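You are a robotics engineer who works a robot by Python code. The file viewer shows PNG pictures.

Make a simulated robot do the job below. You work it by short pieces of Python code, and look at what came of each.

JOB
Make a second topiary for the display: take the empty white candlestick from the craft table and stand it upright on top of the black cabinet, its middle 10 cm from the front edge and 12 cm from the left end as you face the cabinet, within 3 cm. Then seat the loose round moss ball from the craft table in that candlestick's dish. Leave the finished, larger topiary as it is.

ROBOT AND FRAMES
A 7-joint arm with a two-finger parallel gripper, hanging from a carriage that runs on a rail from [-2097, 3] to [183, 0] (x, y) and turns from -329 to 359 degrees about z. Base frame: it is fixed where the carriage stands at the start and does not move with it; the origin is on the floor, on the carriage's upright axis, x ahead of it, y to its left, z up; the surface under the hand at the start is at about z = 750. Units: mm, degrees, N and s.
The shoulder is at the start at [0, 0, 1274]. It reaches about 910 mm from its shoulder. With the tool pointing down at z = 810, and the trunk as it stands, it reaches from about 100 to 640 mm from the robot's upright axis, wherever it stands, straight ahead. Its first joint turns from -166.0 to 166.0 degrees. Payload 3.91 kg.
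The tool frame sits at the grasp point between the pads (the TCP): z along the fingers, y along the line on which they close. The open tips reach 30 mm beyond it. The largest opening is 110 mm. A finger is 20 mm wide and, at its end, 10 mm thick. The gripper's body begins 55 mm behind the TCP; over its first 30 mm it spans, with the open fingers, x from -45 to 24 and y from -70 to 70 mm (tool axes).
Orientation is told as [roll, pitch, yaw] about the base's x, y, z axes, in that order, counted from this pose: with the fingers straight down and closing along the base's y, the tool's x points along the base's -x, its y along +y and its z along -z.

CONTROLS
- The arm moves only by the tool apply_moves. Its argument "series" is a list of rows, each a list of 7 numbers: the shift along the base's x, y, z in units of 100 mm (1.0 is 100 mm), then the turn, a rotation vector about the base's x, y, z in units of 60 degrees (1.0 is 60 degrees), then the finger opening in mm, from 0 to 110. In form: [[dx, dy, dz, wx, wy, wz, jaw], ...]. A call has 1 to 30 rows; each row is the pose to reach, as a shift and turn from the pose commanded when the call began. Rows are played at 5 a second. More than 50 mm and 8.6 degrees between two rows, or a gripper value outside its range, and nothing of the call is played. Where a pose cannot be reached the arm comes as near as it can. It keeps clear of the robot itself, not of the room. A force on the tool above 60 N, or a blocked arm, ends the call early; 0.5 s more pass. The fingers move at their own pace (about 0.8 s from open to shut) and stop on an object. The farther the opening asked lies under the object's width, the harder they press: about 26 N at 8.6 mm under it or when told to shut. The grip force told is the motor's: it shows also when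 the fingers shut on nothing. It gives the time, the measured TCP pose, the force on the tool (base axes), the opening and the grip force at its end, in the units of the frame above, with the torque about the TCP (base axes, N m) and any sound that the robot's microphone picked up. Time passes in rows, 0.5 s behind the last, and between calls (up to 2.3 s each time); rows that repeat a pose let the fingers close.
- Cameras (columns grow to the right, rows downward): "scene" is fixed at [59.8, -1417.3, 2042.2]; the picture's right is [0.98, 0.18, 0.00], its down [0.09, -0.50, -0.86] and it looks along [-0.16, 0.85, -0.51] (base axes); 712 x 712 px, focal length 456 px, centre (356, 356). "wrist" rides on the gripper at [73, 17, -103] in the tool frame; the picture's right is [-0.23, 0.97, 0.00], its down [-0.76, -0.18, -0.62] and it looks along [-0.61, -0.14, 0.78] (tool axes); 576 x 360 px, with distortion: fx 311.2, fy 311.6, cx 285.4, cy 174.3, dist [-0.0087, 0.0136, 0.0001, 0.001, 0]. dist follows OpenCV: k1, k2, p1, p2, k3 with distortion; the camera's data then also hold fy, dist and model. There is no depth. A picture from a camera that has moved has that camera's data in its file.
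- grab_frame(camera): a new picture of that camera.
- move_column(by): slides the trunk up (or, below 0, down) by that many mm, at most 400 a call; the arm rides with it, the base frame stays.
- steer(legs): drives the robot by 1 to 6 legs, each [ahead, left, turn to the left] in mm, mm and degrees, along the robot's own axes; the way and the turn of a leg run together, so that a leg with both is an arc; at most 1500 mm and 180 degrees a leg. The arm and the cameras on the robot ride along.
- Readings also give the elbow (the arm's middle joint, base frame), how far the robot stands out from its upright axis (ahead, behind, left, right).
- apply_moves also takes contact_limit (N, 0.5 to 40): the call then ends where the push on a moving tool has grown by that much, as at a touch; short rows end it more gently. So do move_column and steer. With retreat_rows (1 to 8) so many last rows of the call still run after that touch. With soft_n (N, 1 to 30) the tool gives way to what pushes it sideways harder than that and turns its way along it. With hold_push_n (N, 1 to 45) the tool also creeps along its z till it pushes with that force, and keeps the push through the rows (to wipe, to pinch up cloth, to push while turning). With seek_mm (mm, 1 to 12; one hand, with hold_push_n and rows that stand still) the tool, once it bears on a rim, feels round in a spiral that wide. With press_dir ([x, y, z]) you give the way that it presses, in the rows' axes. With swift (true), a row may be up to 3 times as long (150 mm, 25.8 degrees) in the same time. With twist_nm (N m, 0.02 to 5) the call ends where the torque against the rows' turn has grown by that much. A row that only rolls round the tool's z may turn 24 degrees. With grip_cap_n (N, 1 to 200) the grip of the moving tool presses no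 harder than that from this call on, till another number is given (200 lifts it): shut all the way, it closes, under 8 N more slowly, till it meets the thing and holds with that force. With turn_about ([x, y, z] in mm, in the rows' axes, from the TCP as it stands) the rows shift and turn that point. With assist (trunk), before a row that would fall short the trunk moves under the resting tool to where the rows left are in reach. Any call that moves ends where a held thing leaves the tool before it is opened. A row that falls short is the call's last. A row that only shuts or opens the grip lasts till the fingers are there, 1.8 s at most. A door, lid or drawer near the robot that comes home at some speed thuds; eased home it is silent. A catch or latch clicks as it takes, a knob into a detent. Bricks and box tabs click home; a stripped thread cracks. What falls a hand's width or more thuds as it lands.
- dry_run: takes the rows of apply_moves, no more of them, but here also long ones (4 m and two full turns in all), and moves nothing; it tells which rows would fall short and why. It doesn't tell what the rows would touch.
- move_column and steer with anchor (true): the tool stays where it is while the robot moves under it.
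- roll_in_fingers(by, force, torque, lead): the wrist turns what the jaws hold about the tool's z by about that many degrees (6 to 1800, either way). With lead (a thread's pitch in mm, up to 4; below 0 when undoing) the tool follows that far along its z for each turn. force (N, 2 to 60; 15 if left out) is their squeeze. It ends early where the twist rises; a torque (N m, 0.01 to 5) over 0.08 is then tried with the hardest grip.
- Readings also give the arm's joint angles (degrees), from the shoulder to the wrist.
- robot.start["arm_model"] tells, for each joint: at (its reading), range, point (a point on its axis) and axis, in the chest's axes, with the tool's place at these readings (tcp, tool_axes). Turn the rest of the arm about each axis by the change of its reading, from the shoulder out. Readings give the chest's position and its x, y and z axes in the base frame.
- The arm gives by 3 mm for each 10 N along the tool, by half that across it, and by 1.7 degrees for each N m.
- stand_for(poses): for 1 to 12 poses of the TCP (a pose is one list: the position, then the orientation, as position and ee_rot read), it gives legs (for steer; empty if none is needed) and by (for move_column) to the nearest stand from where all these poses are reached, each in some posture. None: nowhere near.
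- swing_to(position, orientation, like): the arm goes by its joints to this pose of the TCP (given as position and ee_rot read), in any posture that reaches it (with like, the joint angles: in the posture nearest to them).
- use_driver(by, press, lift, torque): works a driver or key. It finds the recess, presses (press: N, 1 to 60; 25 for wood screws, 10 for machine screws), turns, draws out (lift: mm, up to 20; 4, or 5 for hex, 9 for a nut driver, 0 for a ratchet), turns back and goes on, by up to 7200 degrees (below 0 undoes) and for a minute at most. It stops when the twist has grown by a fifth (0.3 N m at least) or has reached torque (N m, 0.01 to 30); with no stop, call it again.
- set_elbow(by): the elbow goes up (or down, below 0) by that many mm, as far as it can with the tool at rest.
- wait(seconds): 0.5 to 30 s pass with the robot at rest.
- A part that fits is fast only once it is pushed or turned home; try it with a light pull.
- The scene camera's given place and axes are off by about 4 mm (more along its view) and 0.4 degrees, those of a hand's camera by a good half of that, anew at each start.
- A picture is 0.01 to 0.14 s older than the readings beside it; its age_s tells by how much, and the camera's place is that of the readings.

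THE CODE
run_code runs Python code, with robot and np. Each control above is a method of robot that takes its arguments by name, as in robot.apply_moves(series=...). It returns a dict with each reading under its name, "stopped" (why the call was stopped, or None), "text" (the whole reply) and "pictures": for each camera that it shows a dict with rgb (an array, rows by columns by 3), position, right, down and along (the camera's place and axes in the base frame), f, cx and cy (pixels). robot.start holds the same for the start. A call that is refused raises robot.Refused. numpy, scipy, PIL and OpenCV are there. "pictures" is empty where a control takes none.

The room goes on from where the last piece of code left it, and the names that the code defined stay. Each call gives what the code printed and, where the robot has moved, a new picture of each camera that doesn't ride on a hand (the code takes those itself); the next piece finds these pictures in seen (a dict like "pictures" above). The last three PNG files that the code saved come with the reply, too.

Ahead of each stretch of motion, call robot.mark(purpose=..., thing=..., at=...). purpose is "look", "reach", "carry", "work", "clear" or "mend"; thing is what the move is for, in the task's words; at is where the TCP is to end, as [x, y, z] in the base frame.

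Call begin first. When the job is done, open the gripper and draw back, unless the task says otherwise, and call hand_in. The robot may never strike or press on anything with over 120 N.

Request:
begin()

```text
The code runs in /workdir/runs/start0.
time_s: 0.0
position: [516.1, 171.5, 1052.3]
ee_rot: [0.0, 0.0, 0.0]
force: [0.0, -0.1, -1.0]
torque: [0.01, 0.01, 0.02]
gripper_width: 110.0
grasp_force: 0.1
joint angles: [-56.9, 63.1, 62.2, 91.2, -60.6, -115.2, -20.8]
elbow: [204.0, 254.9, 1127.6]
trunk travel left (down, up): [-276.0, 304.0]
robot x, y, heading: [-0.4, 0.1, 0.1]
stands out: [567.0, 98.0, 335.0, 98.0]
chest position: [0.3, 0.1, 1273.8]
chest axes: [[1.0, 0.0, 0.0], [0.0, 1.0, 0.0], [0.0, 0.0, 1.0]]
at 0 s; pictures: scene
```

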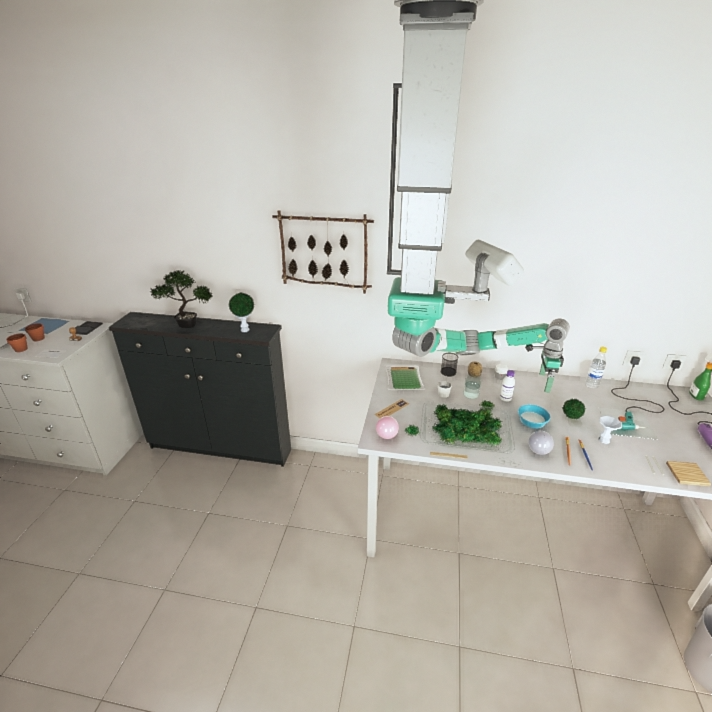

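```python
from PIL import Image
import cv2
print({k:v for k,v in robot.start.items() if k not in('pictures','text')})
s=robot.grab_frame(camera='scene'); w=robot.grab_frame(camera='wrist')
S0=s['pictures']['scene']; W0=w['pictures']['wrist']
print({k:v for k,v in S0.items() if k!='rgb'});print({k:v for k,v in W0.items() if k!='rgb'})
def crop(P,x0,y0,x1,y1,k,name):
    im=Image.fromarray(P['rgb']).crop((x0,y0,x1,y1)).resize((int((x1-x0)*k),int((y1-y0)*k)),Image.BICUBIC); im.save(name)
crop(S0,500,330,712,500,5,'a.png');crop(S0,90,250,310,480,4.5,'b.png');crop(W0,0,0,576,360,2,'c.png')
```

```text
{'stopped': None, 'time_s': 0.0, 'position': [516.1, 171.5, 1052.3], 'ee_rot': [0.0, 0.0, 0.0], 'force': [0.0, -0.1, -1.0], 'torque': [0.01, 0.01, 0.02], 'gripper_width': 110.0, 'grasp_force': 0.1, 'joint angles': [-56.9, 63.1, 62.2, 91.2, -60.6, -115.2, -20.8], 'elbow': [204.0, 254.9, 1127.6], 'trunk travel left (down, up)': [-276.0, 304.0], 'robot x, y, heading': [-0.4, 0.1, 0.1], 'stands out': [567.0, 98.0, 335.0, 98.0], 'chest position': [0.3, 0.1, 1273.8], 'chest axes': [[1.0, 0.0, 0.0], [0.0, 1.0, 0.0], [0.0, 0.0, 1.0]], 'arm_model': {'at': [-56.92, 63.07, 62.23, 91.2, -60.61, -115.16, -20.78], 'range': [[-164.0, 164.0], [-66.0, 124.0], [-147.0, 147.0], [2.0, 147.0], [-164.0, 164.0], [-115.0, 115.0], [-172.0, 172.0]], 'point': [[0.0, 0.0, 102.8], [0.0, 0.0, 0.0], [51.9, 79.7, -48.3], [205.2, 254.2, -145.4], [317.4, 246.5, -115.3], [515.5, 171.2, -15.8], [515.5, 171.2, -85.8]], 'axis': [[0.0, 0.0, -1.0], [0.8379, -0.5458, 0.0], [0.4866, 0.7471, -0.4528], [0.1718, -0.5901, -0.7889], [0.8462, -0.3217, 0.4249], [-0.3553, -0.9348, -0.0002], [-0.0003, 0.0003, -1.0]], 'slides': [False, False, False, False, False, False, False], 'tcp': [515.5, 171.2, -220.8], 'tool_axes': [[-1.0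, 0.0005, 0.0003], [0.0005, 1.0, 0.0003], [-0.0003, 0.0003, -1.0]]}}
{'position': array([   59.8, -1417.3,  2042.2]), 'right': array([0.9834, 0.1815, 0.    ]), 'down': array([ 0.0928, -0.5027, -0.8595]), 'along': array([-0.156 ,  0.8452, -0.5112]), 'f': 456.0, 'cx': 356.0, 'cy': 356.0, 'age_s': 0.033}
{'position': array([ 443.5,  188.3, 1157. ]), 'right': array([2.273e-01, 9.738e-01, 2.000e-04]), 'down': array([ 0.7614, -0.1778,  0.6234]), 'along': array([ 0.6071, -0.1416, -0.7819]), 'f': 311.2, 'cx': 285.4, 'cy': 174.3, 'fy': 311.6, 'dist': array([-0.0087,  0.0136,  0.0001,  0.001 ,  0.    ]), 'model': 'radial', 'age_s': 0.019}
at 0 s; pictures: a.png, b.png, c.png
```

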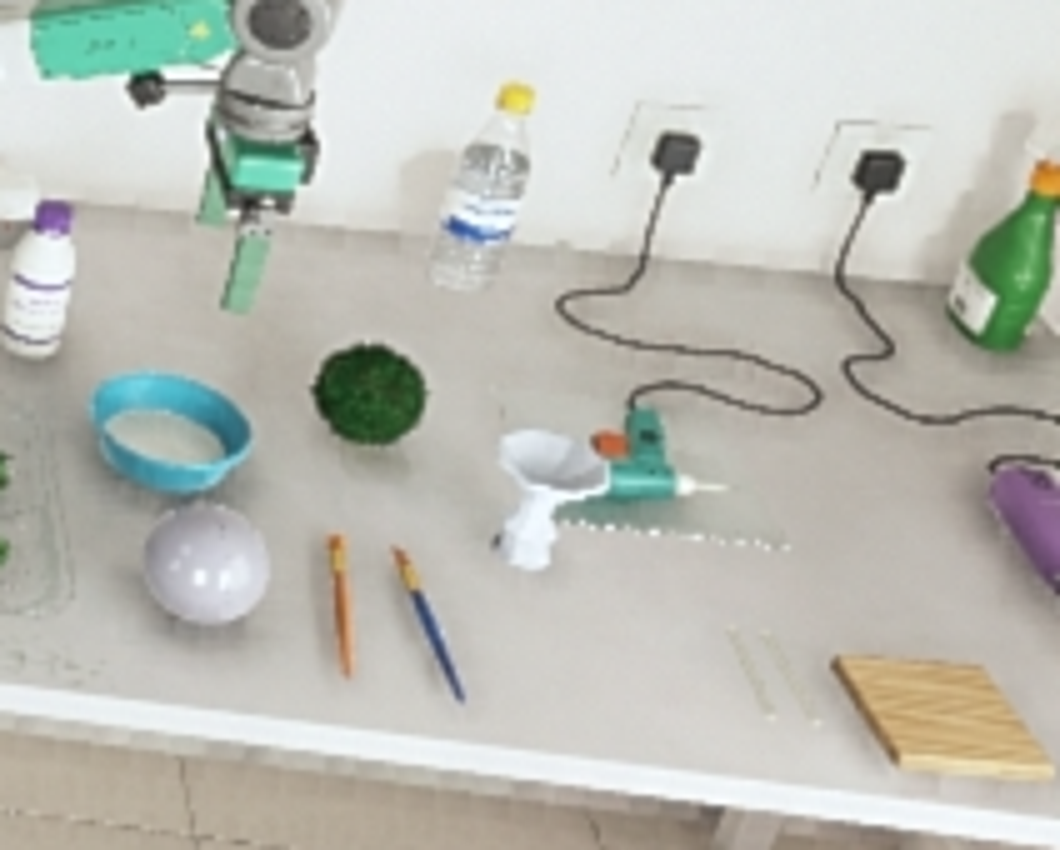

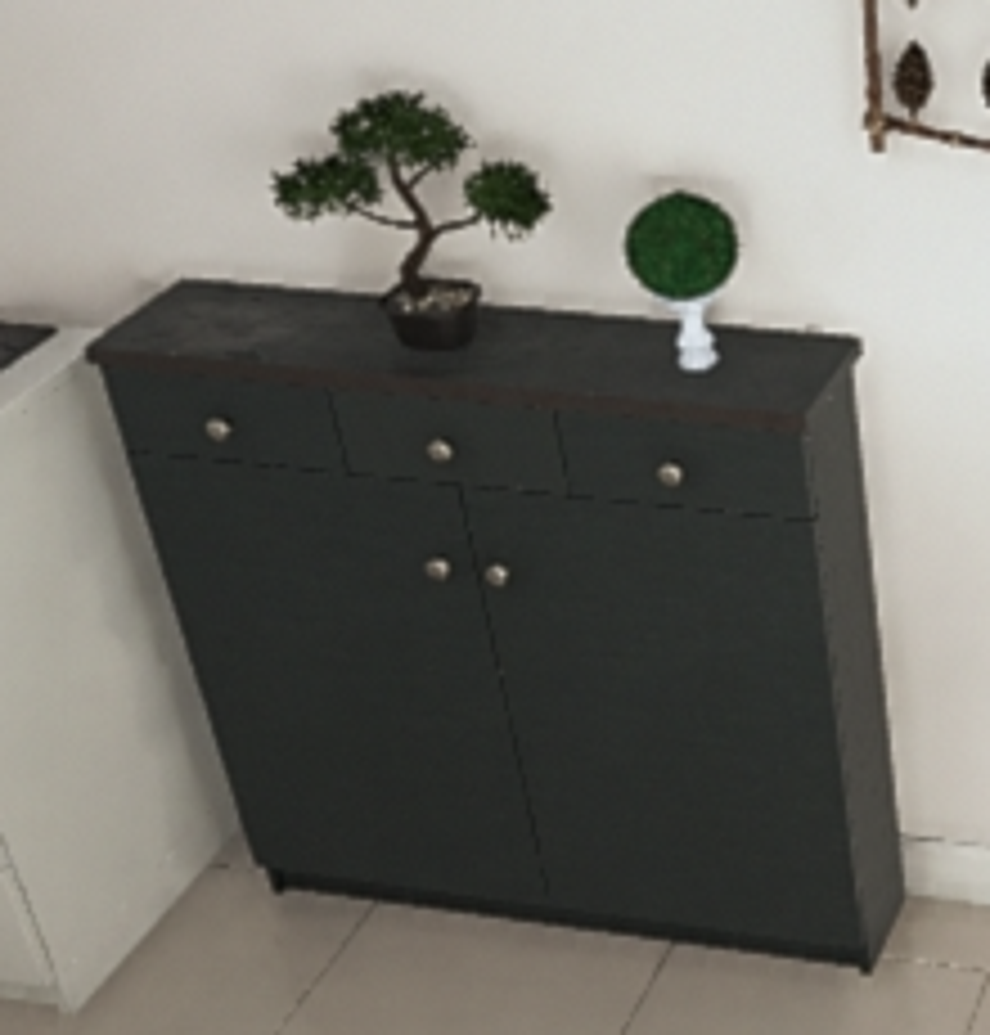

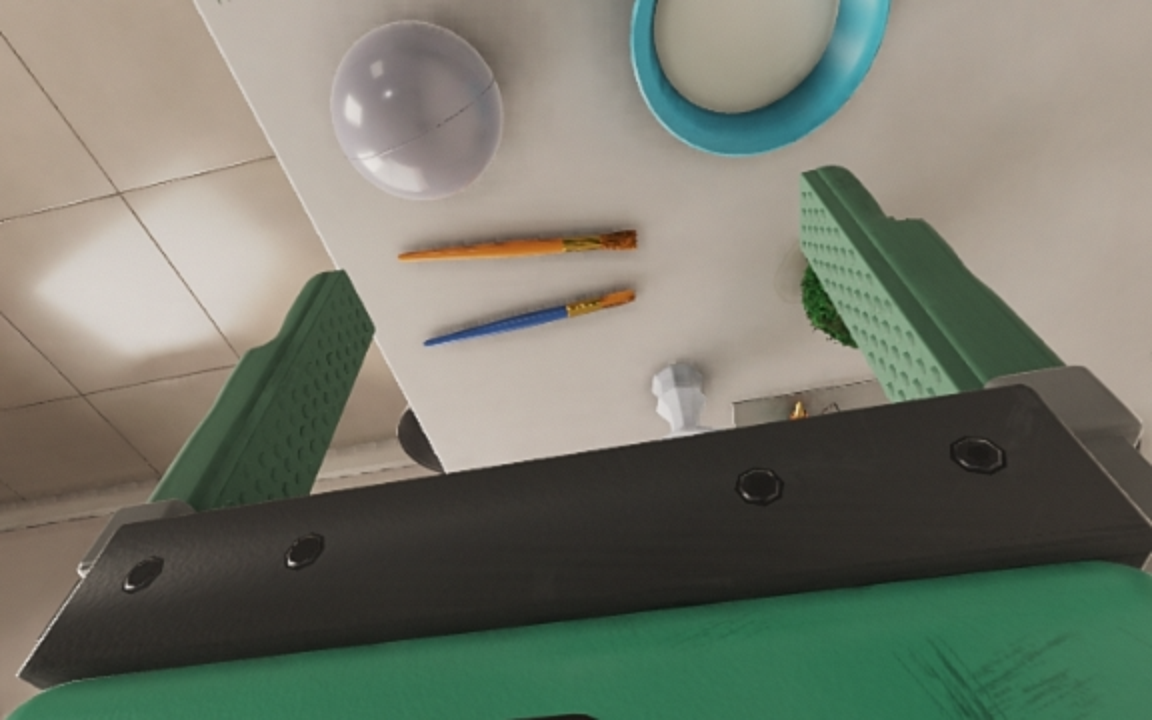

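```python
def ray(P,u,v):
    if 'dist' in P:
        K=np.array([[P['f'],0,P['cx']],[0,P['fy'],P['cy']],[0,0,1]])
        x,y=cv2.undistortPoints(np.array([[[u,v]]],float),K,np.array(P['dist'])).ravel()
    else: x,y=(u-P['cx'])/P['f'],(v-P['cy'])/P['f']
    d=P['along']+x*P['right']+y*P['down']; return d/np.linalg.norm(d)
def hit(P,u,v,z,ax=2):
    d=ray(P,u,v); return P['position']+d*(z-P['position'][ax])/d[ax]
def proj(P,X):
    X=np.atleast_2d(X)-P['position']
    c=np.stack([X@P['right'],X@P['down'],X@P['along']],1)
    if 'dist' in P:
        K=np.array([[P['f'],0,P['cx']],[0,P['fy'],P['cy']],[0,0,1]])
        return cv2.projectPoints(c,np.zeros(3),np.zeros(3),K,np.array(P['dist']))[0].reshape(-1,2)
    return c[:,:2]/c[:,2:]*P['f']+[P['cx'],P['cy']]
def tri(obs):
    A=np.zeros((3,3));b=np.zeros(3)
    for P,u,v in obs:
        d=ray(P,u,v);M=np.eye(3)-np.outer(d,d);A+=M;b+=M@P['position']
    X=np.linalg.solve(A,b)
    return X,[float(np.linalg.norm(np.cross(X-P['position'],ray(P,u,v)))) for P,u,v in obs]
np.set_printoptions(precision=1,suppress=True)
print('cs base',hit(S0,500+527/5,330+552/5,750),hit(W0,339,191,750),tri([(S0,500+527/5,330+552/5),(W0,339,191)]))
for z in (830,850,870): print('dish',z,hit(S0,500+553/5,330+460/5,z),hit(S0,500+500/5,330+450/5,z),hit(S0,500+608/5,330+475/5,z))
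print('ball',hit(S0,574,330+395/5,790),hit(S0,500+314/5,330+395/5,790),hit(S0,500+427/5,330+395/5,790))
f=lambda u,v:(90+u/4.5,250+v/4.5)
print('cab floor',hit(S0,*f(277,892),0),hit(S0,*f(868,973),0),hit(S0,*f(905,900),0))
for z in (800,850,900,950):print(z,[hit(S0,*f(*p),z) for p in [(87,348),(181,279),(862,337),(805,415)]])
print('table',[hit(S0,*p,750) for p in [(359,448),(383,358),(712,490),(712,392)]])
crop(S0,585,400,645,455,16,'a.png');crop(S0,220,285,265,340,16,'b.png');crop(S0,370,200,620,420,4,'c.png')
```

```text
cs base [829.1 224.1 750. ] [817.1 197.3 750. ] (array([812.7, 198.3, 764.7]), [6.816861486743434, 6.816861486743478])
dish 830 [835.1 249.1 830. ] [795.  255.2 830. ] [874.2 236.5 830. ]
dish 850 [822.3 221.6 850. ] [782.9 227.6 850. ] [860.8 209.2 850. ]
dish 870 [809.5 194.2 870. ] [770.8 200.  870. ] [847.3 181.9 870. ]
ball [725.6 372.7 790. ] [676.1 363.5 790. ] [776. 382. 790.]
cab floor [-1663.7   556.7    -0. ] [-767.5  555.7    0. ] [-761.4  706.1    0. ]
800 [array([-1825.3,   698.3,   800. ]), array([-1830.9,   914.3,   800. ]), array([-826.4,  915.4,  800. ]), array([-827.7,  696.5,  800. ])]
850 [array([-1749.5,   613.2,   850. ]), array([-1754.8,   820.4,   850. ]), array([-790.8,  821.5,  850. ]), array([-791.9,  611.5,  850. ])]
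900 [array([-1673.6,   528. ,   900. ]), array([-1678.7,   726.6,   900. ]), array([-755.1,  727.6,  900. ]), array([-756.2,  526.4,  900. ])]
950 [array([-1597.7,   442.9,   950. ]), array([-1602.6,   632.7,   950. ]), array([-719.4,  633.8,  950. ]), array([-720.5,  441.3,  950. ])]
table [array([-187.1,  -11.2,  750. ]), array([-184.5,  725. ,  750. ]), array([1140.9,    2.5,  750. ]), array([1441.3,  696.5,  750. ])]
at 0 s; pictures: a.png, b.png, c.png
```

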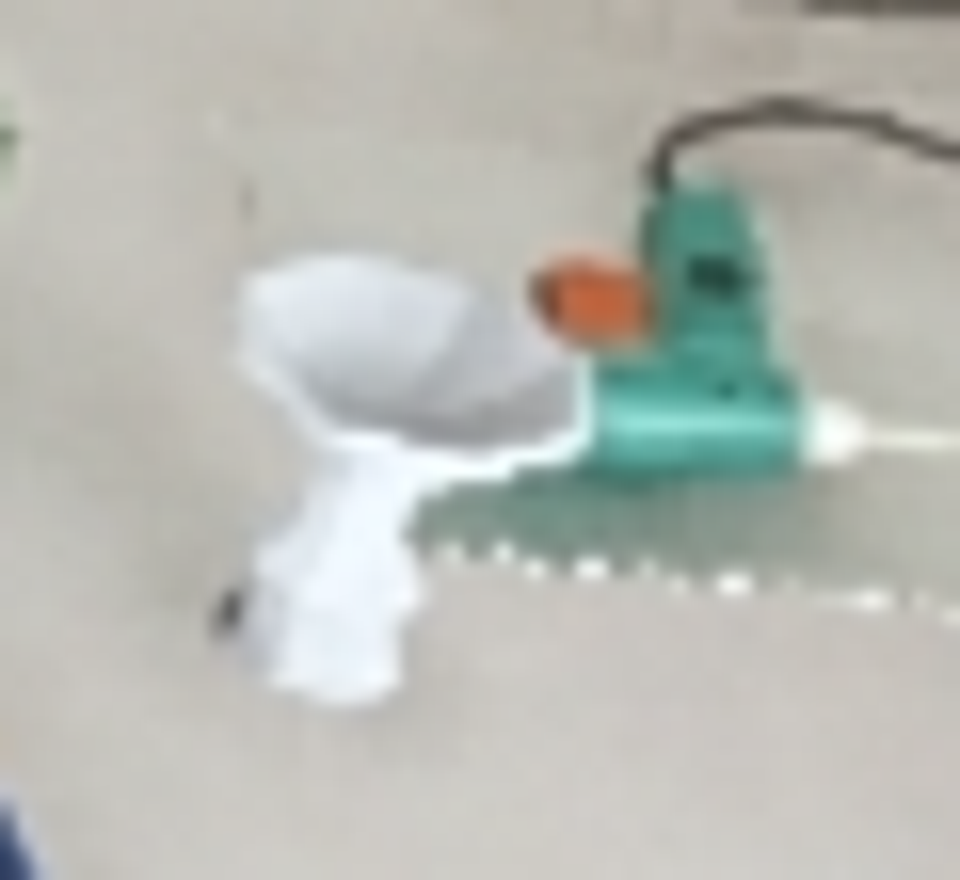

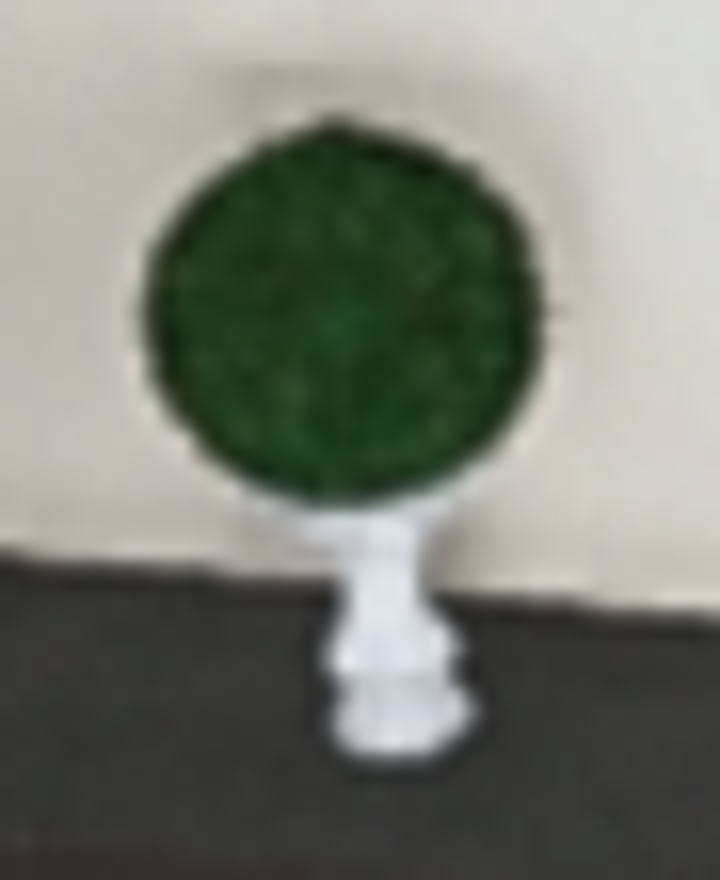

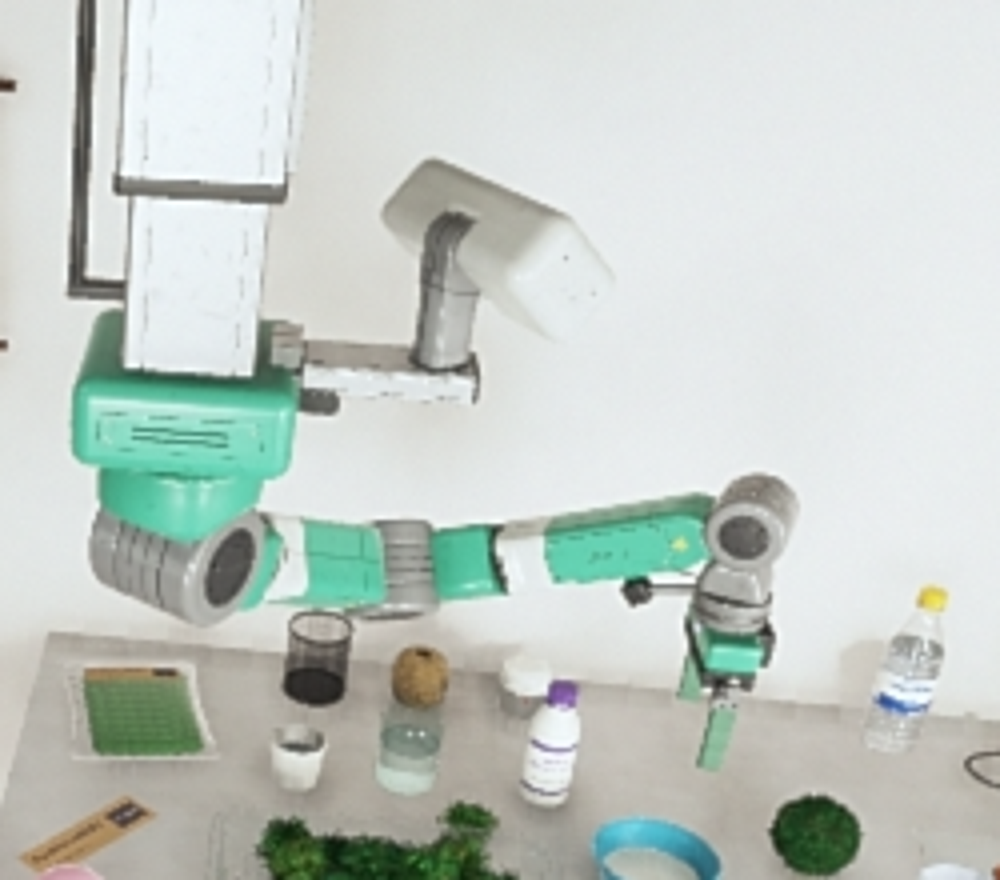

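```python
for y in (580,630,680): print('bonsai left',hit(S0,*f(272,190),y,1),'top',hit(S0,*f(400,90),y,1))
print('pot',hit(S0,*f(436,340),897),'topiary',hit(S0,*f(697,362),897))
robot.mark(purpose='reach',thing='empty white candlestick',at=[815,198,862])
r=robot.steer(legs=[[180,0,0]]);print(r['text'])
W1=robot.grab_frame(camera='wrist')['pictures']['wrist'];S1=robot.grab_frame(camera='scene')['pictures']['scene']
crop(W1,0,0,576,360,2,'a.png')
```

```text
bonsai left [-1407.    580.   1105.5] top [-1216.1   580.   1240.3]
bonsai left [-1443.8   630.   1082.1] top [-1248.    630.   1220.2]
bonsai left [-1480.5   680.   1058.6] top [-1280.    680.   1200.2]
pot [-1269.8   630.4   897. ] topiary [-931.5  633.4  897. ]
time_s: 1.6
position: [693.2, 171.4, 1053.9]
ee_rot: [0.0, 0.0, 0.0]
force: [0.0, 0.0, 1.0]
torque: [-0.02, 0.0, -0.01]
gripper_width: 110.0
grasp_force: 0.0
joint angles: [-56.9, 63.1, 62.2, 91.2, -60.6, -115.2, -20.8]
elbow: [380.7, 254.6, 1130.2]
trunk travel left (down, up): [-276.0, 304.0]
robot x, y, heading: [174.2, 0.4, 0.1]
stands out: [567.0, 98.0, 335.0, 98.0]
chest position: [177.0, -0.6, 1274.6]
chest axes: [[1.0, 0.0, 0.0], [0.0, 1.0, 0.0], [0.0, 0.0, 1.0]]
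at 2 s; pictures: scene, a.png
```

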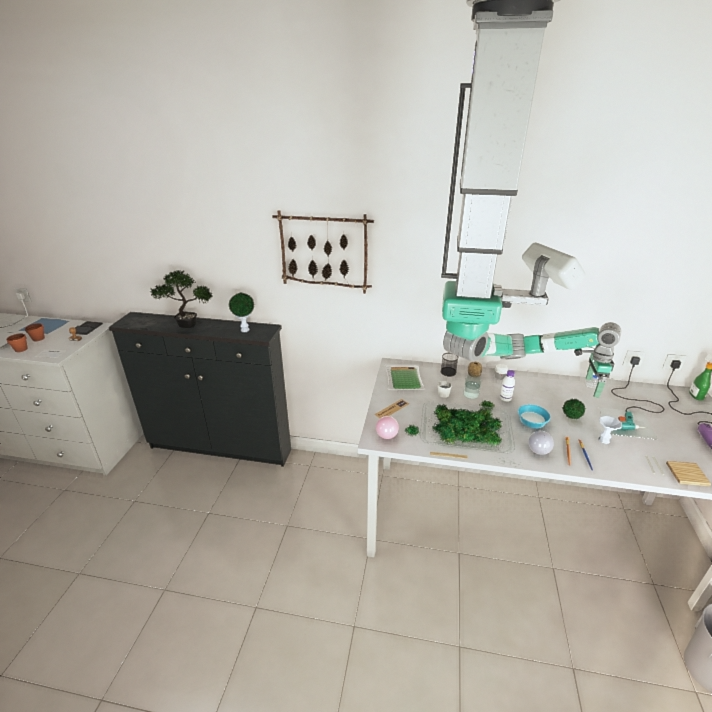

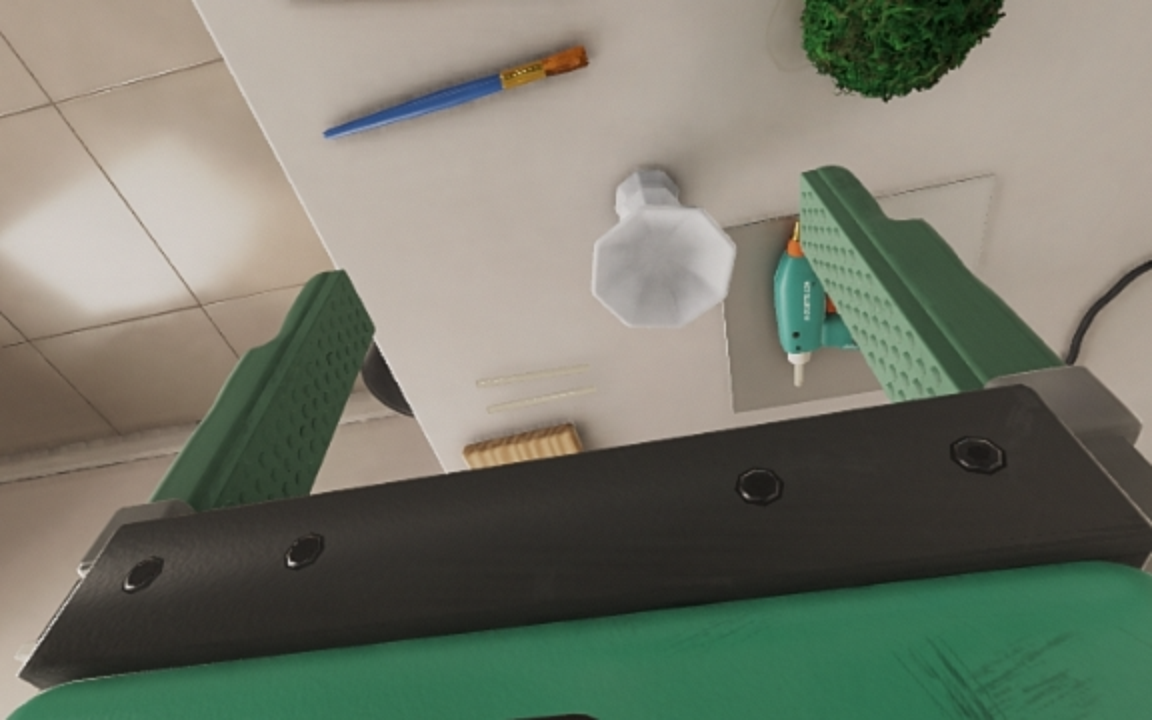

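```python
crop(W1,280,70,390,180,9,'a.png');crop(W0,310,170,370,230,14,'b.png')
# table height check with brush ends
for a,b in [((424/2,343/2),(324/2,135/2)),((635/2,295/2),(587/2,56/2)),((732/2,402/2),(722/2,228/2))]:
    print(tri([(W0,*a),(W1,*b)]))
print(hit(S0,500+463/5,330+700/5,752),hit(S0,500+396/5,330+548/5,752))
```

```text
(array([724.3,  -1.5, 752.3]), [0.31021423312200436, 0.3102142331219351])
(array([716.9, 176.2, 752.7]), [0.3780418497136129, 0.37804184971356647])
(array([853.7, 244.4, 748.8]), [2.654822547639055, 2.654822547639033])
[730.5  28.6 752. ] [720.3 206.8 752. ]
at 2 s; pictures: a.png, b.png
```

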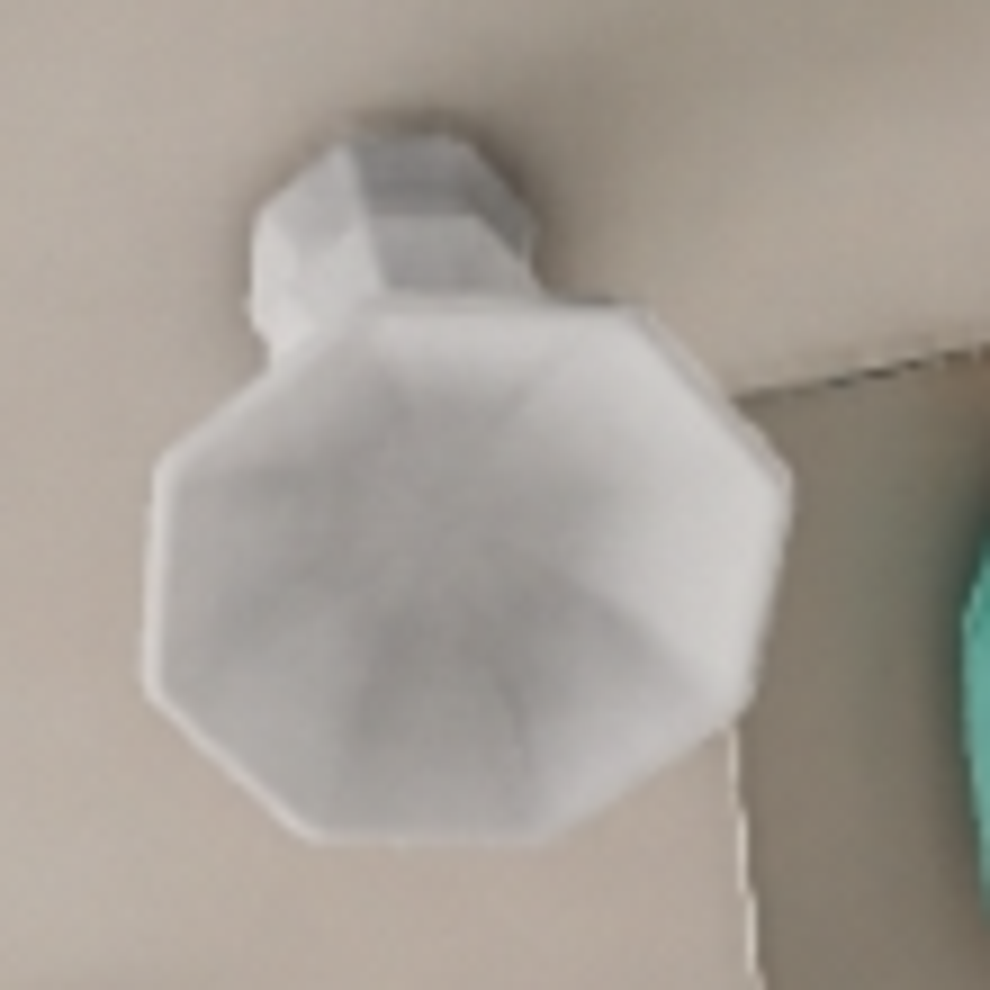

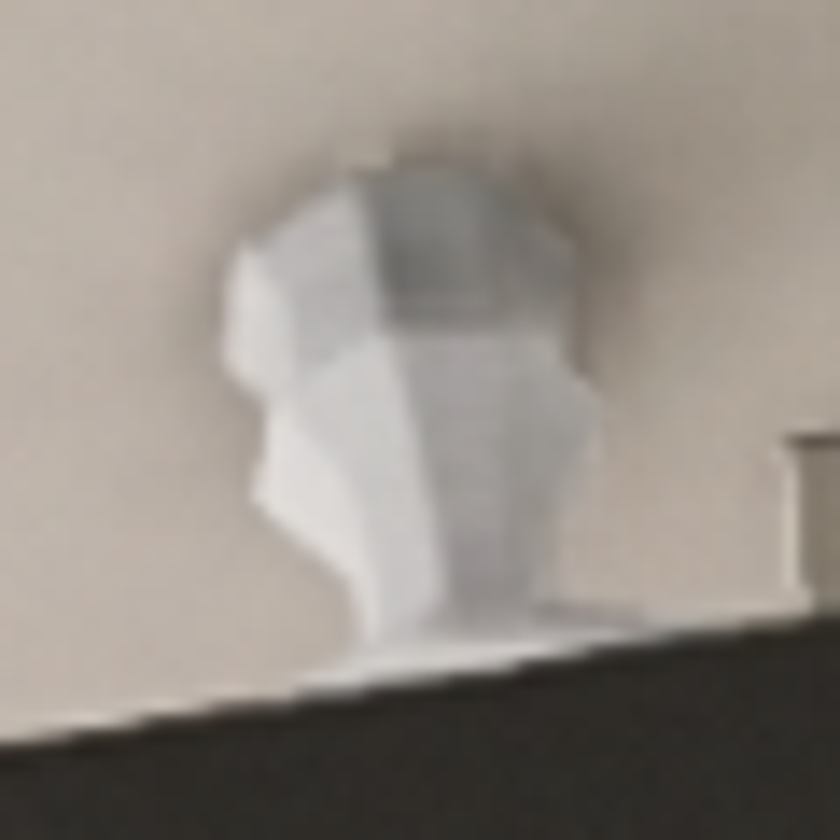

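```python
g=lambda u,v:(280+u/9-.5,70+v/9-.5)
h=lambda u,v:(310+u/14-.5,170+v/14-.5)
rim=[g(*p) for p in [(365,305),(640,310),(795,485),(752,705),(545,843),(305,842),(142,690),(157,463)]]
for z in (840,850,860,870):
    Q=np.array([hit(W1,*p,z) for p in rim]);c=Q.mean(0)
    print(z,c,np.linalg.norm(Q-c,axis=1),np.degrees(np.arctan2(*(Q-c)[:,1::-1].T))%45)
print('foot W1',[hit(W1,*g(*p),752) for p in [(256,215),(345,135),(452,135),(532,212)]])
print('foot W0',[hit(W0,*h(*p),752) for p in [(238,245),(358,172),(490,165),(575,240)]])
print('knop',tri([(W1,*g(372,215)),(W0,*h(390,332))]),tri([(W1,*g(478,215)),(W0,*h(520,330))]))
```

```text
840 [821.8 196.9 840. ] [43.6 44.  44.2 44.7 43.9 44.8 44.5 44.7] [7.6 7.2 7.6 8.1 7.4 7.7 7.1 6.6]
850 [815.5 196.7 850. ] [42.2 42.6 42.8 43.3 42.6 43.4 43.1 43.3] [7.6 7.2 7.6 8.1 7.4 7.7 7.1 6.6]
860 [809.1 196.4 860. ] [40.8 41.2 41.4 41.9 41.2 42.  41.7 41.9] [7.6 7.2 7.6 8.1 7.4 7.7 7.1 6.6]
870 [802.8 196.2 870. ] [39.4 39.8 40.  40.5 39.8 40.6 40.3 40.5] [7.6 7.2 7.6 8.1 7.4 7.7 7.1 6.6]
foot W1 [array([803.7, 178. , 752. ]), array([794.2, 193.4, 752. ]), array([797.9, 209.1, 752. ]), array([812.9, 219.2, 752. ])]
foot W0 [array([801.2, 177.4, 752. ]), array([792.9, 193.3, 752. ]), array([795.5, 209. , 752. ]), array([809.8, 217.8, 752. ])]
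knop (array([796. , 194.2, 777.6]), [0.7073164657705664, 0.7073164657705986]) (array([799.8, 209. , 777. ]), [0.6871727069748454, 0.6871727069748078])
at 2 s; pictures: none, as the robot has not moved
```

```python
from scipy.spatial.transform import Rotation as Rot, Slerp
from scipy.interpolate import PchipInterpolator
last=r
def Re(e): return Rot.from_euler('xyz',e,degrees=True)
def tz(e): return Re(e).apply([0,0,-1])
def plan(wps,jaw,step=35,astep=6,minrows=3):
    p0=np.array(last['position']);R0=Re(last['ee_rot'])
    P=[np.zeros(6)]+[np.r_[np.array(p)-p0,np.degrees((Re(e)*R0.inv()).as_rotvec())] for p,e in wps]
    P=np.array(P);d=np.diff(P,axis=0)
    c=np.r_[0,np.cumsum(np.maximum(np.maximum(np.linalg.norm(d[:,:3],axis=1)/step,np.linalg.norm(d[:,3:],axis=1)/astep),1e-3))]
    F=PchipInterpolator(c,P)
    n=max(minrows,int(np.ceil(c[-1]))+2)
    v=np.minimum(1,np.minimum(np.arange(1,n+1),np.arange(n,0,-1))/3.);s=np.cumsum(v)/v.sum()*c[-1]
    Q=F(s);J=np.broadcast_to(jaw,(n,)) if np.isscalar(jaw) else np.linspace(jaw[0],jaw[1],n)
    return [[*(q[:3]/100).tolist(),*(q[3:]/60).tolist(),float(j)] for q,j in zip(Q,J)]
def do(rows,**k):
    global last
    last=robot.apply_moves(series=rows,**k);print(last['text']);return last
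def wr(): return robot.grab_frame(camera='wrist')['pictures']['wrist']
def sc(): return robot.grab_frame(camera='scene')['pictures']['scene']
E=[0,-15,30];G=np.array([815.5,196.5,848])
rows=plan([(G-70*tz(E),E)],110)
d=robot.dry_run(series=plan([(G-70*tz(E),E),(G,E)],110));print(d['text'])
```

```text
every row is in reach
at 2 s; pictures: scene
```

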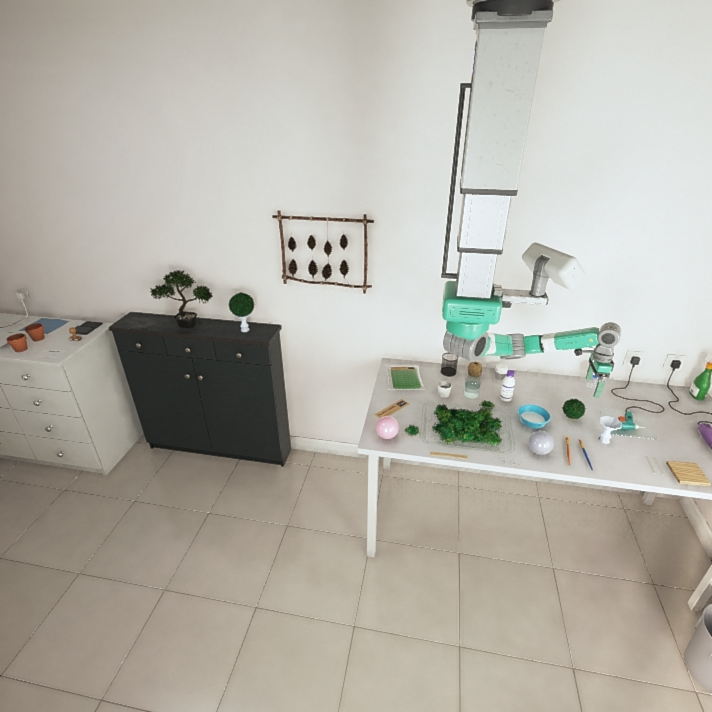

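```python
robot.mark(purpose='reach',thing='empty white candlestick',at=G.tolist())
do(rows);W2=wr();S2=sc();crop(W2,0,0,576,360,2,'a.png')
def octa(c,R,a0): 
    a=np.radians(a0+45*np.arange(8));return np.array(c)+R*np.stack([np.cos(a),np.sin(a),0*a],1)
def overlay(P,polys,box,k,name):
    x0,y0,x1,y1=box
    im=np.array(Image.fromarray(P['rgb']).crop(box).resize((int((x1-x0)*k),int((y1-y0)*k)),Image.BICUBIC))
    for X in polys:
        for u,v in (proj(P,X)+.5-[x0,y0])*k: cv2.circle(im,(int(u),int(v)),3,(255,0,0),-1)
    Image.fromarray(im).save(name)
overlay(W2,[octa([815.5,196.5,850],43,7.4),octa([815.5,196.5,752],22,7.4)],(180,0,400,200),5,'b.png')
```

```text
time_s: 3.7
position: [799.1, 186.6, 914.6]
ee_rot: [-0.1, -15.0, 30.0]
force: [-0.4, 0.3, 0.7]
torque: [-0.01, 0.0, 0.0]
gripper_width: 110.0
grasp_force: 0.1
joint angles: [-48.7, 59.3, 70.2, 69.3, -44.1, -84.3, -43.3]
elbow: [410.0, 211.0, 1102.7]
joints allow a turn about the tool's z of: [230.0, -150.0]
trunk travel left (down, up): [-276.0, 304.0]
robot x, y, heading: [178.8, 2.8, -0.2]
stands out: [668.0, 100.0, 293.0, 100.0]
chest position: [179.2, -0.1, 1273.0]
chest axes: [[1.0, 0.0, 0.0], [0.0, 1.0, 0.0], [0.0, 0.0, 1.0]]
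at 4 s; pictures: scene, a.png, b.png
```

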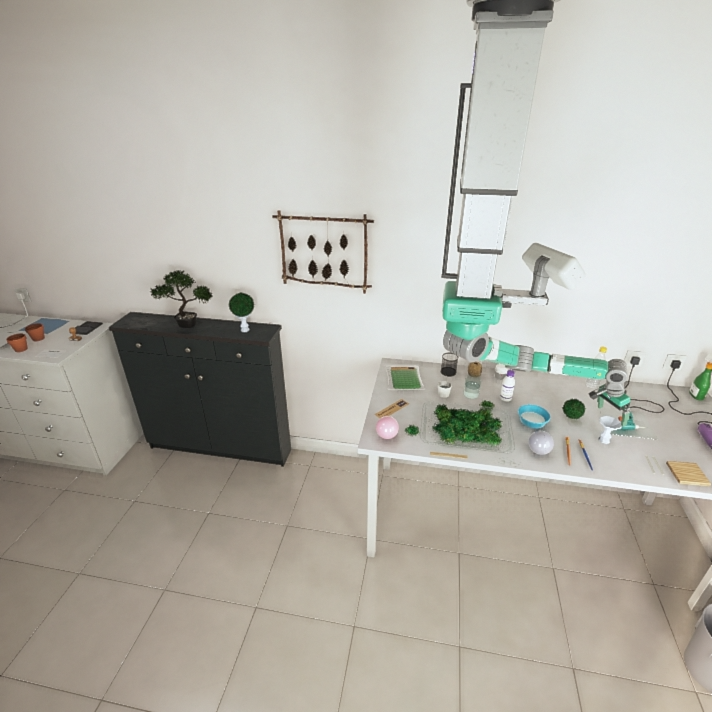

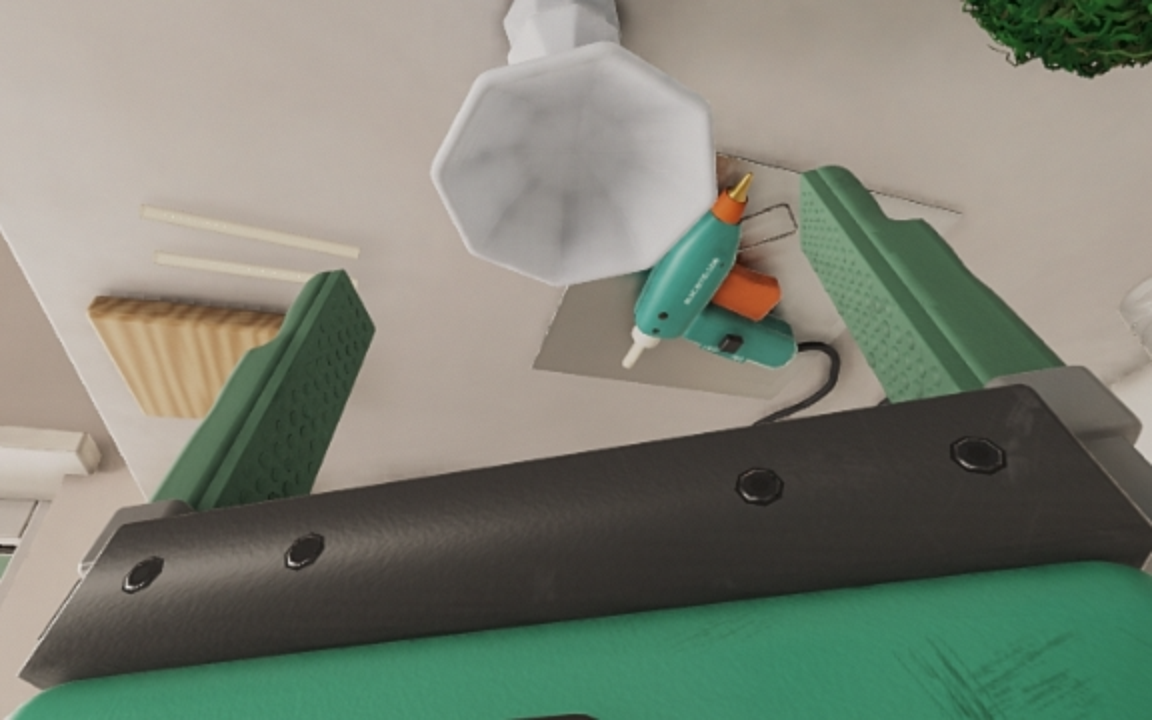

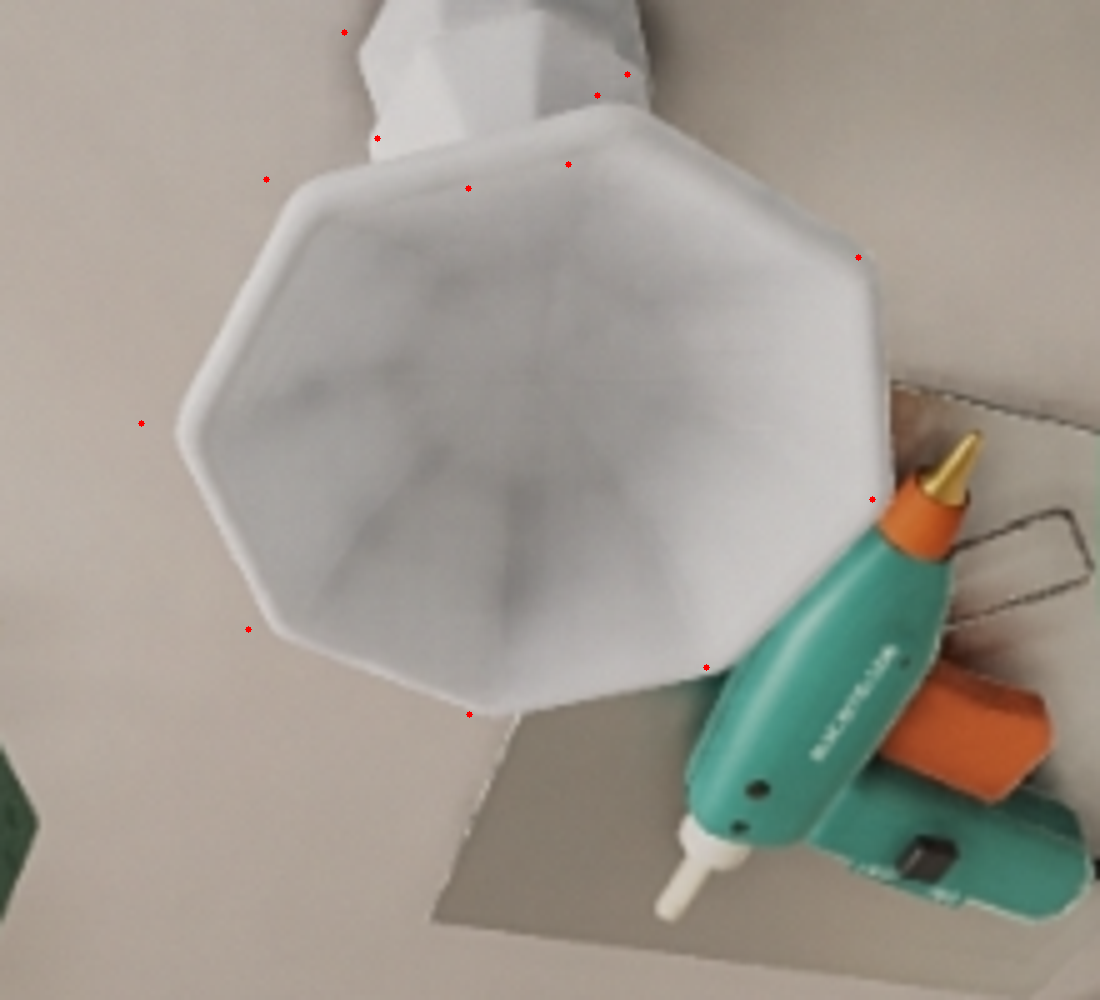

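```python
g2=lambda u,v:(180+u/5-.5,v/5-.5)
rim2=[g2(*p) for p in [(622,108),(872,263),(895,500),(730,670),(490,718),(275,636),(173,430),(298,190)]]
for z in (845,850):
    Q=np.array([hit(W2,*p,z) for p in rim2]);c=Q.mean(0)
    print(z,c,np.linalg.norm(Q-c,axis=1),np.degrees(np.arctan2(*(Q-c)[:,1::-1].T))%45)
for a,b in zip(rim,rim2):print(tri([(W1,*a),(W2,*b)]))
R0=np.diag([-1.,1,-1])
def totool(P,rd):
    R=Re(rd['ee_rot']).as_matrix()@R0;Q=dict(P)
    Q['position']=R.T@(P['position']-rd['position'])
    for k in('right','down','along'):Q[k]=R.T@P[k]
    return Q
T2=totool(W2,last);print(T2['position'])
for p in [(345,270),(375,328),(802,173),(800,245)]:print(hit(T2,p[0]/2-.5,p[1]/2-.5,30))
```

```text
845 [819.2 200.9 845. ] [44.1 43.6 44.3 44.5 44.5 44.3 43.9 44.1] [7.8 8.6 8.3 8.1 7.4 8.2 7.5 7.4]
850 [815.5 199.4 850. ] [42.6 42.1 42.9 43.  43.  42.8 42.5 42.7] [7.8 8.6 8.3 8.1 7.4 8.2 7.5 7.4]
(array([768.8, 191. , 859.9]), [0.04135055698923127, 0.04135055698897519])
(array([779.3, 222.3, 854.7]), [0.04315894877351376, 0.04315894877339153])
(array([805.3, 238.1, 856.5]), [0.42055106382406654, 0.42055106382388957])
(array([836.8, 230.7, 855.7]), [0.5520207344344267, 0.5520207344343936])
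(array([851.3, 202.2, 857.4]), [0.6847194741412799, 0.6847194741414047])
(array([841.9, 171.8, 859.4]), [1.2444120724670955, 1.2444120724670327])
(array([809.1, 156.5, 866.6]), [1.0024671384206143, 1.0024671384205772])
(array([778.5, 164.3, 869. ]), [0.23281573964208052, 0.23281573964206762])
[  71.    18.8 -103.3]
[  5.1 -54.9  30. ]
[-13.2 -55.1  30. ]
[ 5.1 55.9 30. ]
[-13.4  55.4  30. ]
at 4 s; pictures: none, as the robot has not moved
```

```python
G=np.array([813.3,198.2,848])
robot.mark(purpose='reach',thing='empty white candlestick',at=G.tolist())
rows=plan([(G,E)],(110,100),step=25)
rows+= [rows[-1][:6]+[0]]
do(rows,grip_cap_n=15);W3=wr();crop(W3,0,0,576,360,2,'a.png');rd3=last
```

```text
time_s: 6.2
position: [814.6, 198.8, 848.3]
ee_rot: [0.3, -14.9, 30.0]
force: [-0.3, 0.6, -0.6]
torque: [-0.03, 0.02, -0.02]
gripper_width: 80.0
grasp_force: 13.1
joint angles: [-43.1, 57.3, 69.2, 54.9, -42.6, -74.6, -38.5]
elbow: [425.3, 183.3, 1093.0]
joints allow a turn about the tool's z of: [220.0, -150.0]
trunk travel left (down, up): [-276.0, 304.0]
robot x, y, heading: [178.8, 2.8, -0.2]
stands out: [675.0, 100.0, 265.0, 100.0]
chest position: [179.2, -0.0, 1273.0]
chest axes: [[1.0, 0.0, 0.0], [0.0, 1.0, 0.0], [0.0, 0.0, 1.0]]
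at 6 s; pictures: scene, a.png
```

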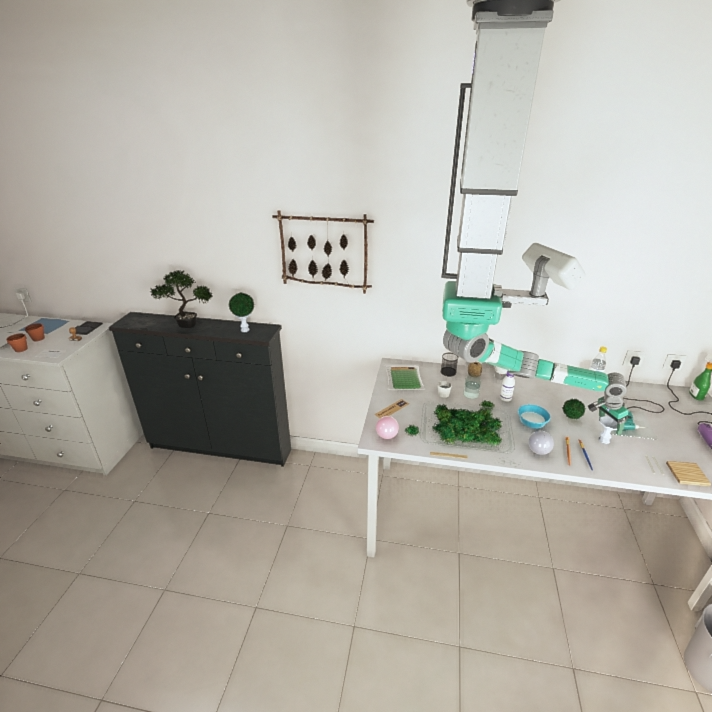

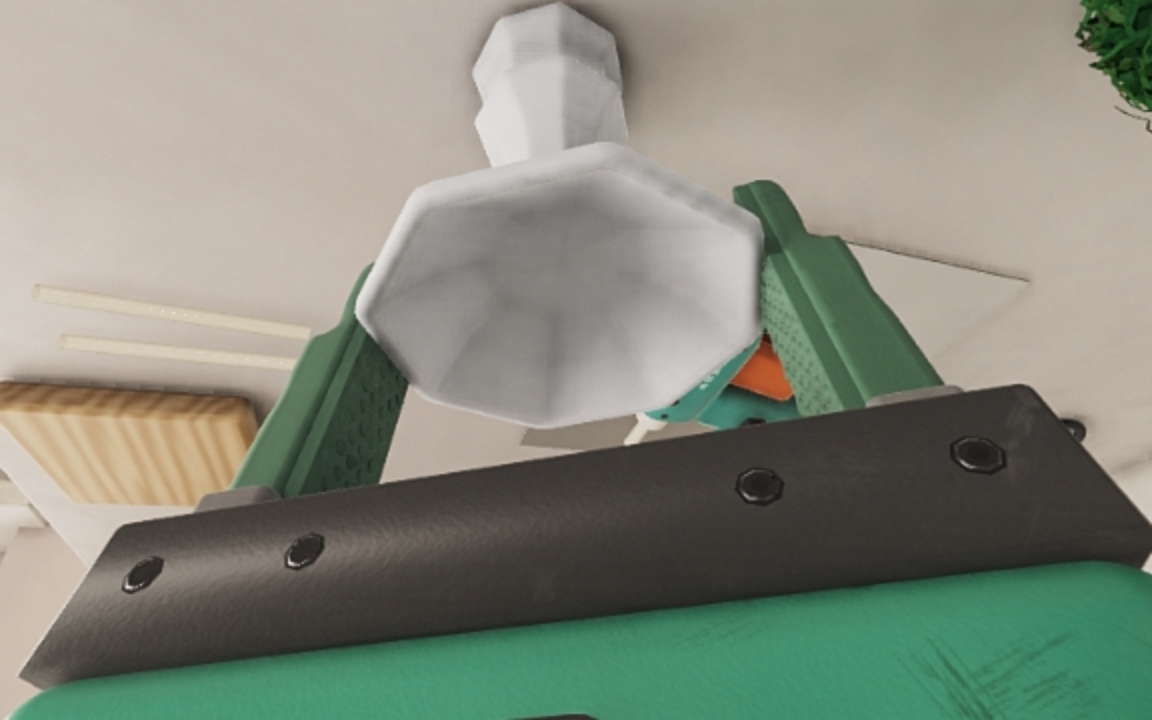

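```python
from scipy.optimize import least_squares
a5=lambda u,v:(500+u/5-.5,330+v/5-.5)
w0=lambda u,v,z:hit(W0,u/2-.5,v/2-.5,z);w1=lambda u,v,z:hit(W1,u/2-.5,v/2-.5,z);w2=lambda u,v,z:hit(W2,u/2-.5,v/2-.5,z)
pts=[(w1(324,135,753),a5(463,701)),(w1(587,56,753),a5(395,546)),(w0(398,257,753),a5(350,677)),(w0(637,239,753),a5(336,535)),
(np.array([814,198.5,851]),(585+415/16-.5,400+358/16-.5)),(w2(142,212,754),a5(771,716)),(w2(156,259,754),a5(817,722))]
def rotcam(P,w):
    Q=dict(P);R=Rot.from_rotvec(w).as_matrix()
    for k in('right','down','along'):Q[k]=R@P[k]
    return Q
res=lambda w:np.r_[np.concatenate([proj(rotcam(S0,w),X)[0]-uv for X,uv in pts])/.5,w/np.radians(.4)]
o=least_squares(res,np.zeros(3));wS=o.x;print(np.degrees(wS).round(2).tolist(),o.fun)
SC=rotcam(S0,wS)
f=lambda u,v:(90+u/4.5-.5,250+v/4.5-.5)
print('cab floor',hit(SC,*f(277,892),0),hit(SC,*f(868,973),0),hit(SC,*f(905,900),0))
for z in (880,890,900):print(z,[hit(SC,*f(*p),z) for p in [(87,348),(181,279),(862,337),(805,415)]])
print('table',[hit(SC,*p,750) for p in [(359,448),(383,358),(712,490),(712,392)]])
c4=lambda u,v:(370+u/4-.5,200+v/4-.5)
for n,b,t in [('glue bottle',(545,795),(563,688)),('jar',(408,778),(420,650)),('water',(890,738),(932,592)),('mesh',(315,690),(320,622))]:
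    B=hit(SC,*c4(*b),750);print(n,B,hit(SC,*c4(*t),B[1],1))
print('pot',hit(SC,*f(436,340),890),'topiary',hit(SC,*f(697,362),890))
print('bonsai left',hit(SC,*f(272,190),600,1),'top',hit(SC,*f(400,90),600,1))
print('ball',hit(SC,*a5(370,395),792))
EC=[0,-15,75]
rows=plan([(G+[-8,0,90],E),([650,330,1060],[0,-15,50]),([420,390,1090],EC)],0)
print(len(rows),robot.dry_run(series=rows)['text'])
```

```text
[-0.68, -0.38, 0.21] [-0.6  1.   1.9  1.3 -1.   1.   0.3  0.1 -1.1 -2.6  0.2 -0.3  0.2 -0.3
 -1.7 -0.9  0.5]
cab floor [-1634.5   497.      0. ] [-754.1  504.6    0. ] [-748.2  651.5    0. ]
880 [array([-1658.1,   488.8,   880. ]), array([-1660.8,   681.3,   880. ]), array([-752.4,  696.3,  880. ]), array([-754.2,  500.1,  880. ])]
890 [array([-1643.3,   472.4,   890. ]), array([-1646. ,   663.2,   890. ]), array([-745.5,  678.1,  890. ]), array([-747.2,  483.6,  890. ])]
900 [array([-1628.5,   456. ,   900. ]), array([-1631.2,   645.1,   900. ]), array([-738.5,  660. ,  900. ]), array([-740.2,  467.1,  900. ])]
table [array([-180.3,  -46.9,  750. ]), array([-178.8,  665. ,  750. ]), array([1136.2,  -19.5,  750. ]), array([1425.2,  660.4,  750. ])]
glue bottle [439.6 417.6 750. ] [433.8 417.6 900.6]
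jar [281.4 421.3 750. ] [270.8 421.3 929.7]
water [870.4 620.9 750. ] [863.  620.9 958.7]
mesh [169.1 593.6 750. ] [164.2 593.6 851.8]
pot [-1245.8   571.6   890. ] topiary [-916.1  579.4  890. ]
bonsai left [-1437.6   600.   1056.8] top [-1242.5   600.   1196.2]
ball [716.  337.1 792. ]
19 every row is in reach
at 6 s; pictures: scene
```

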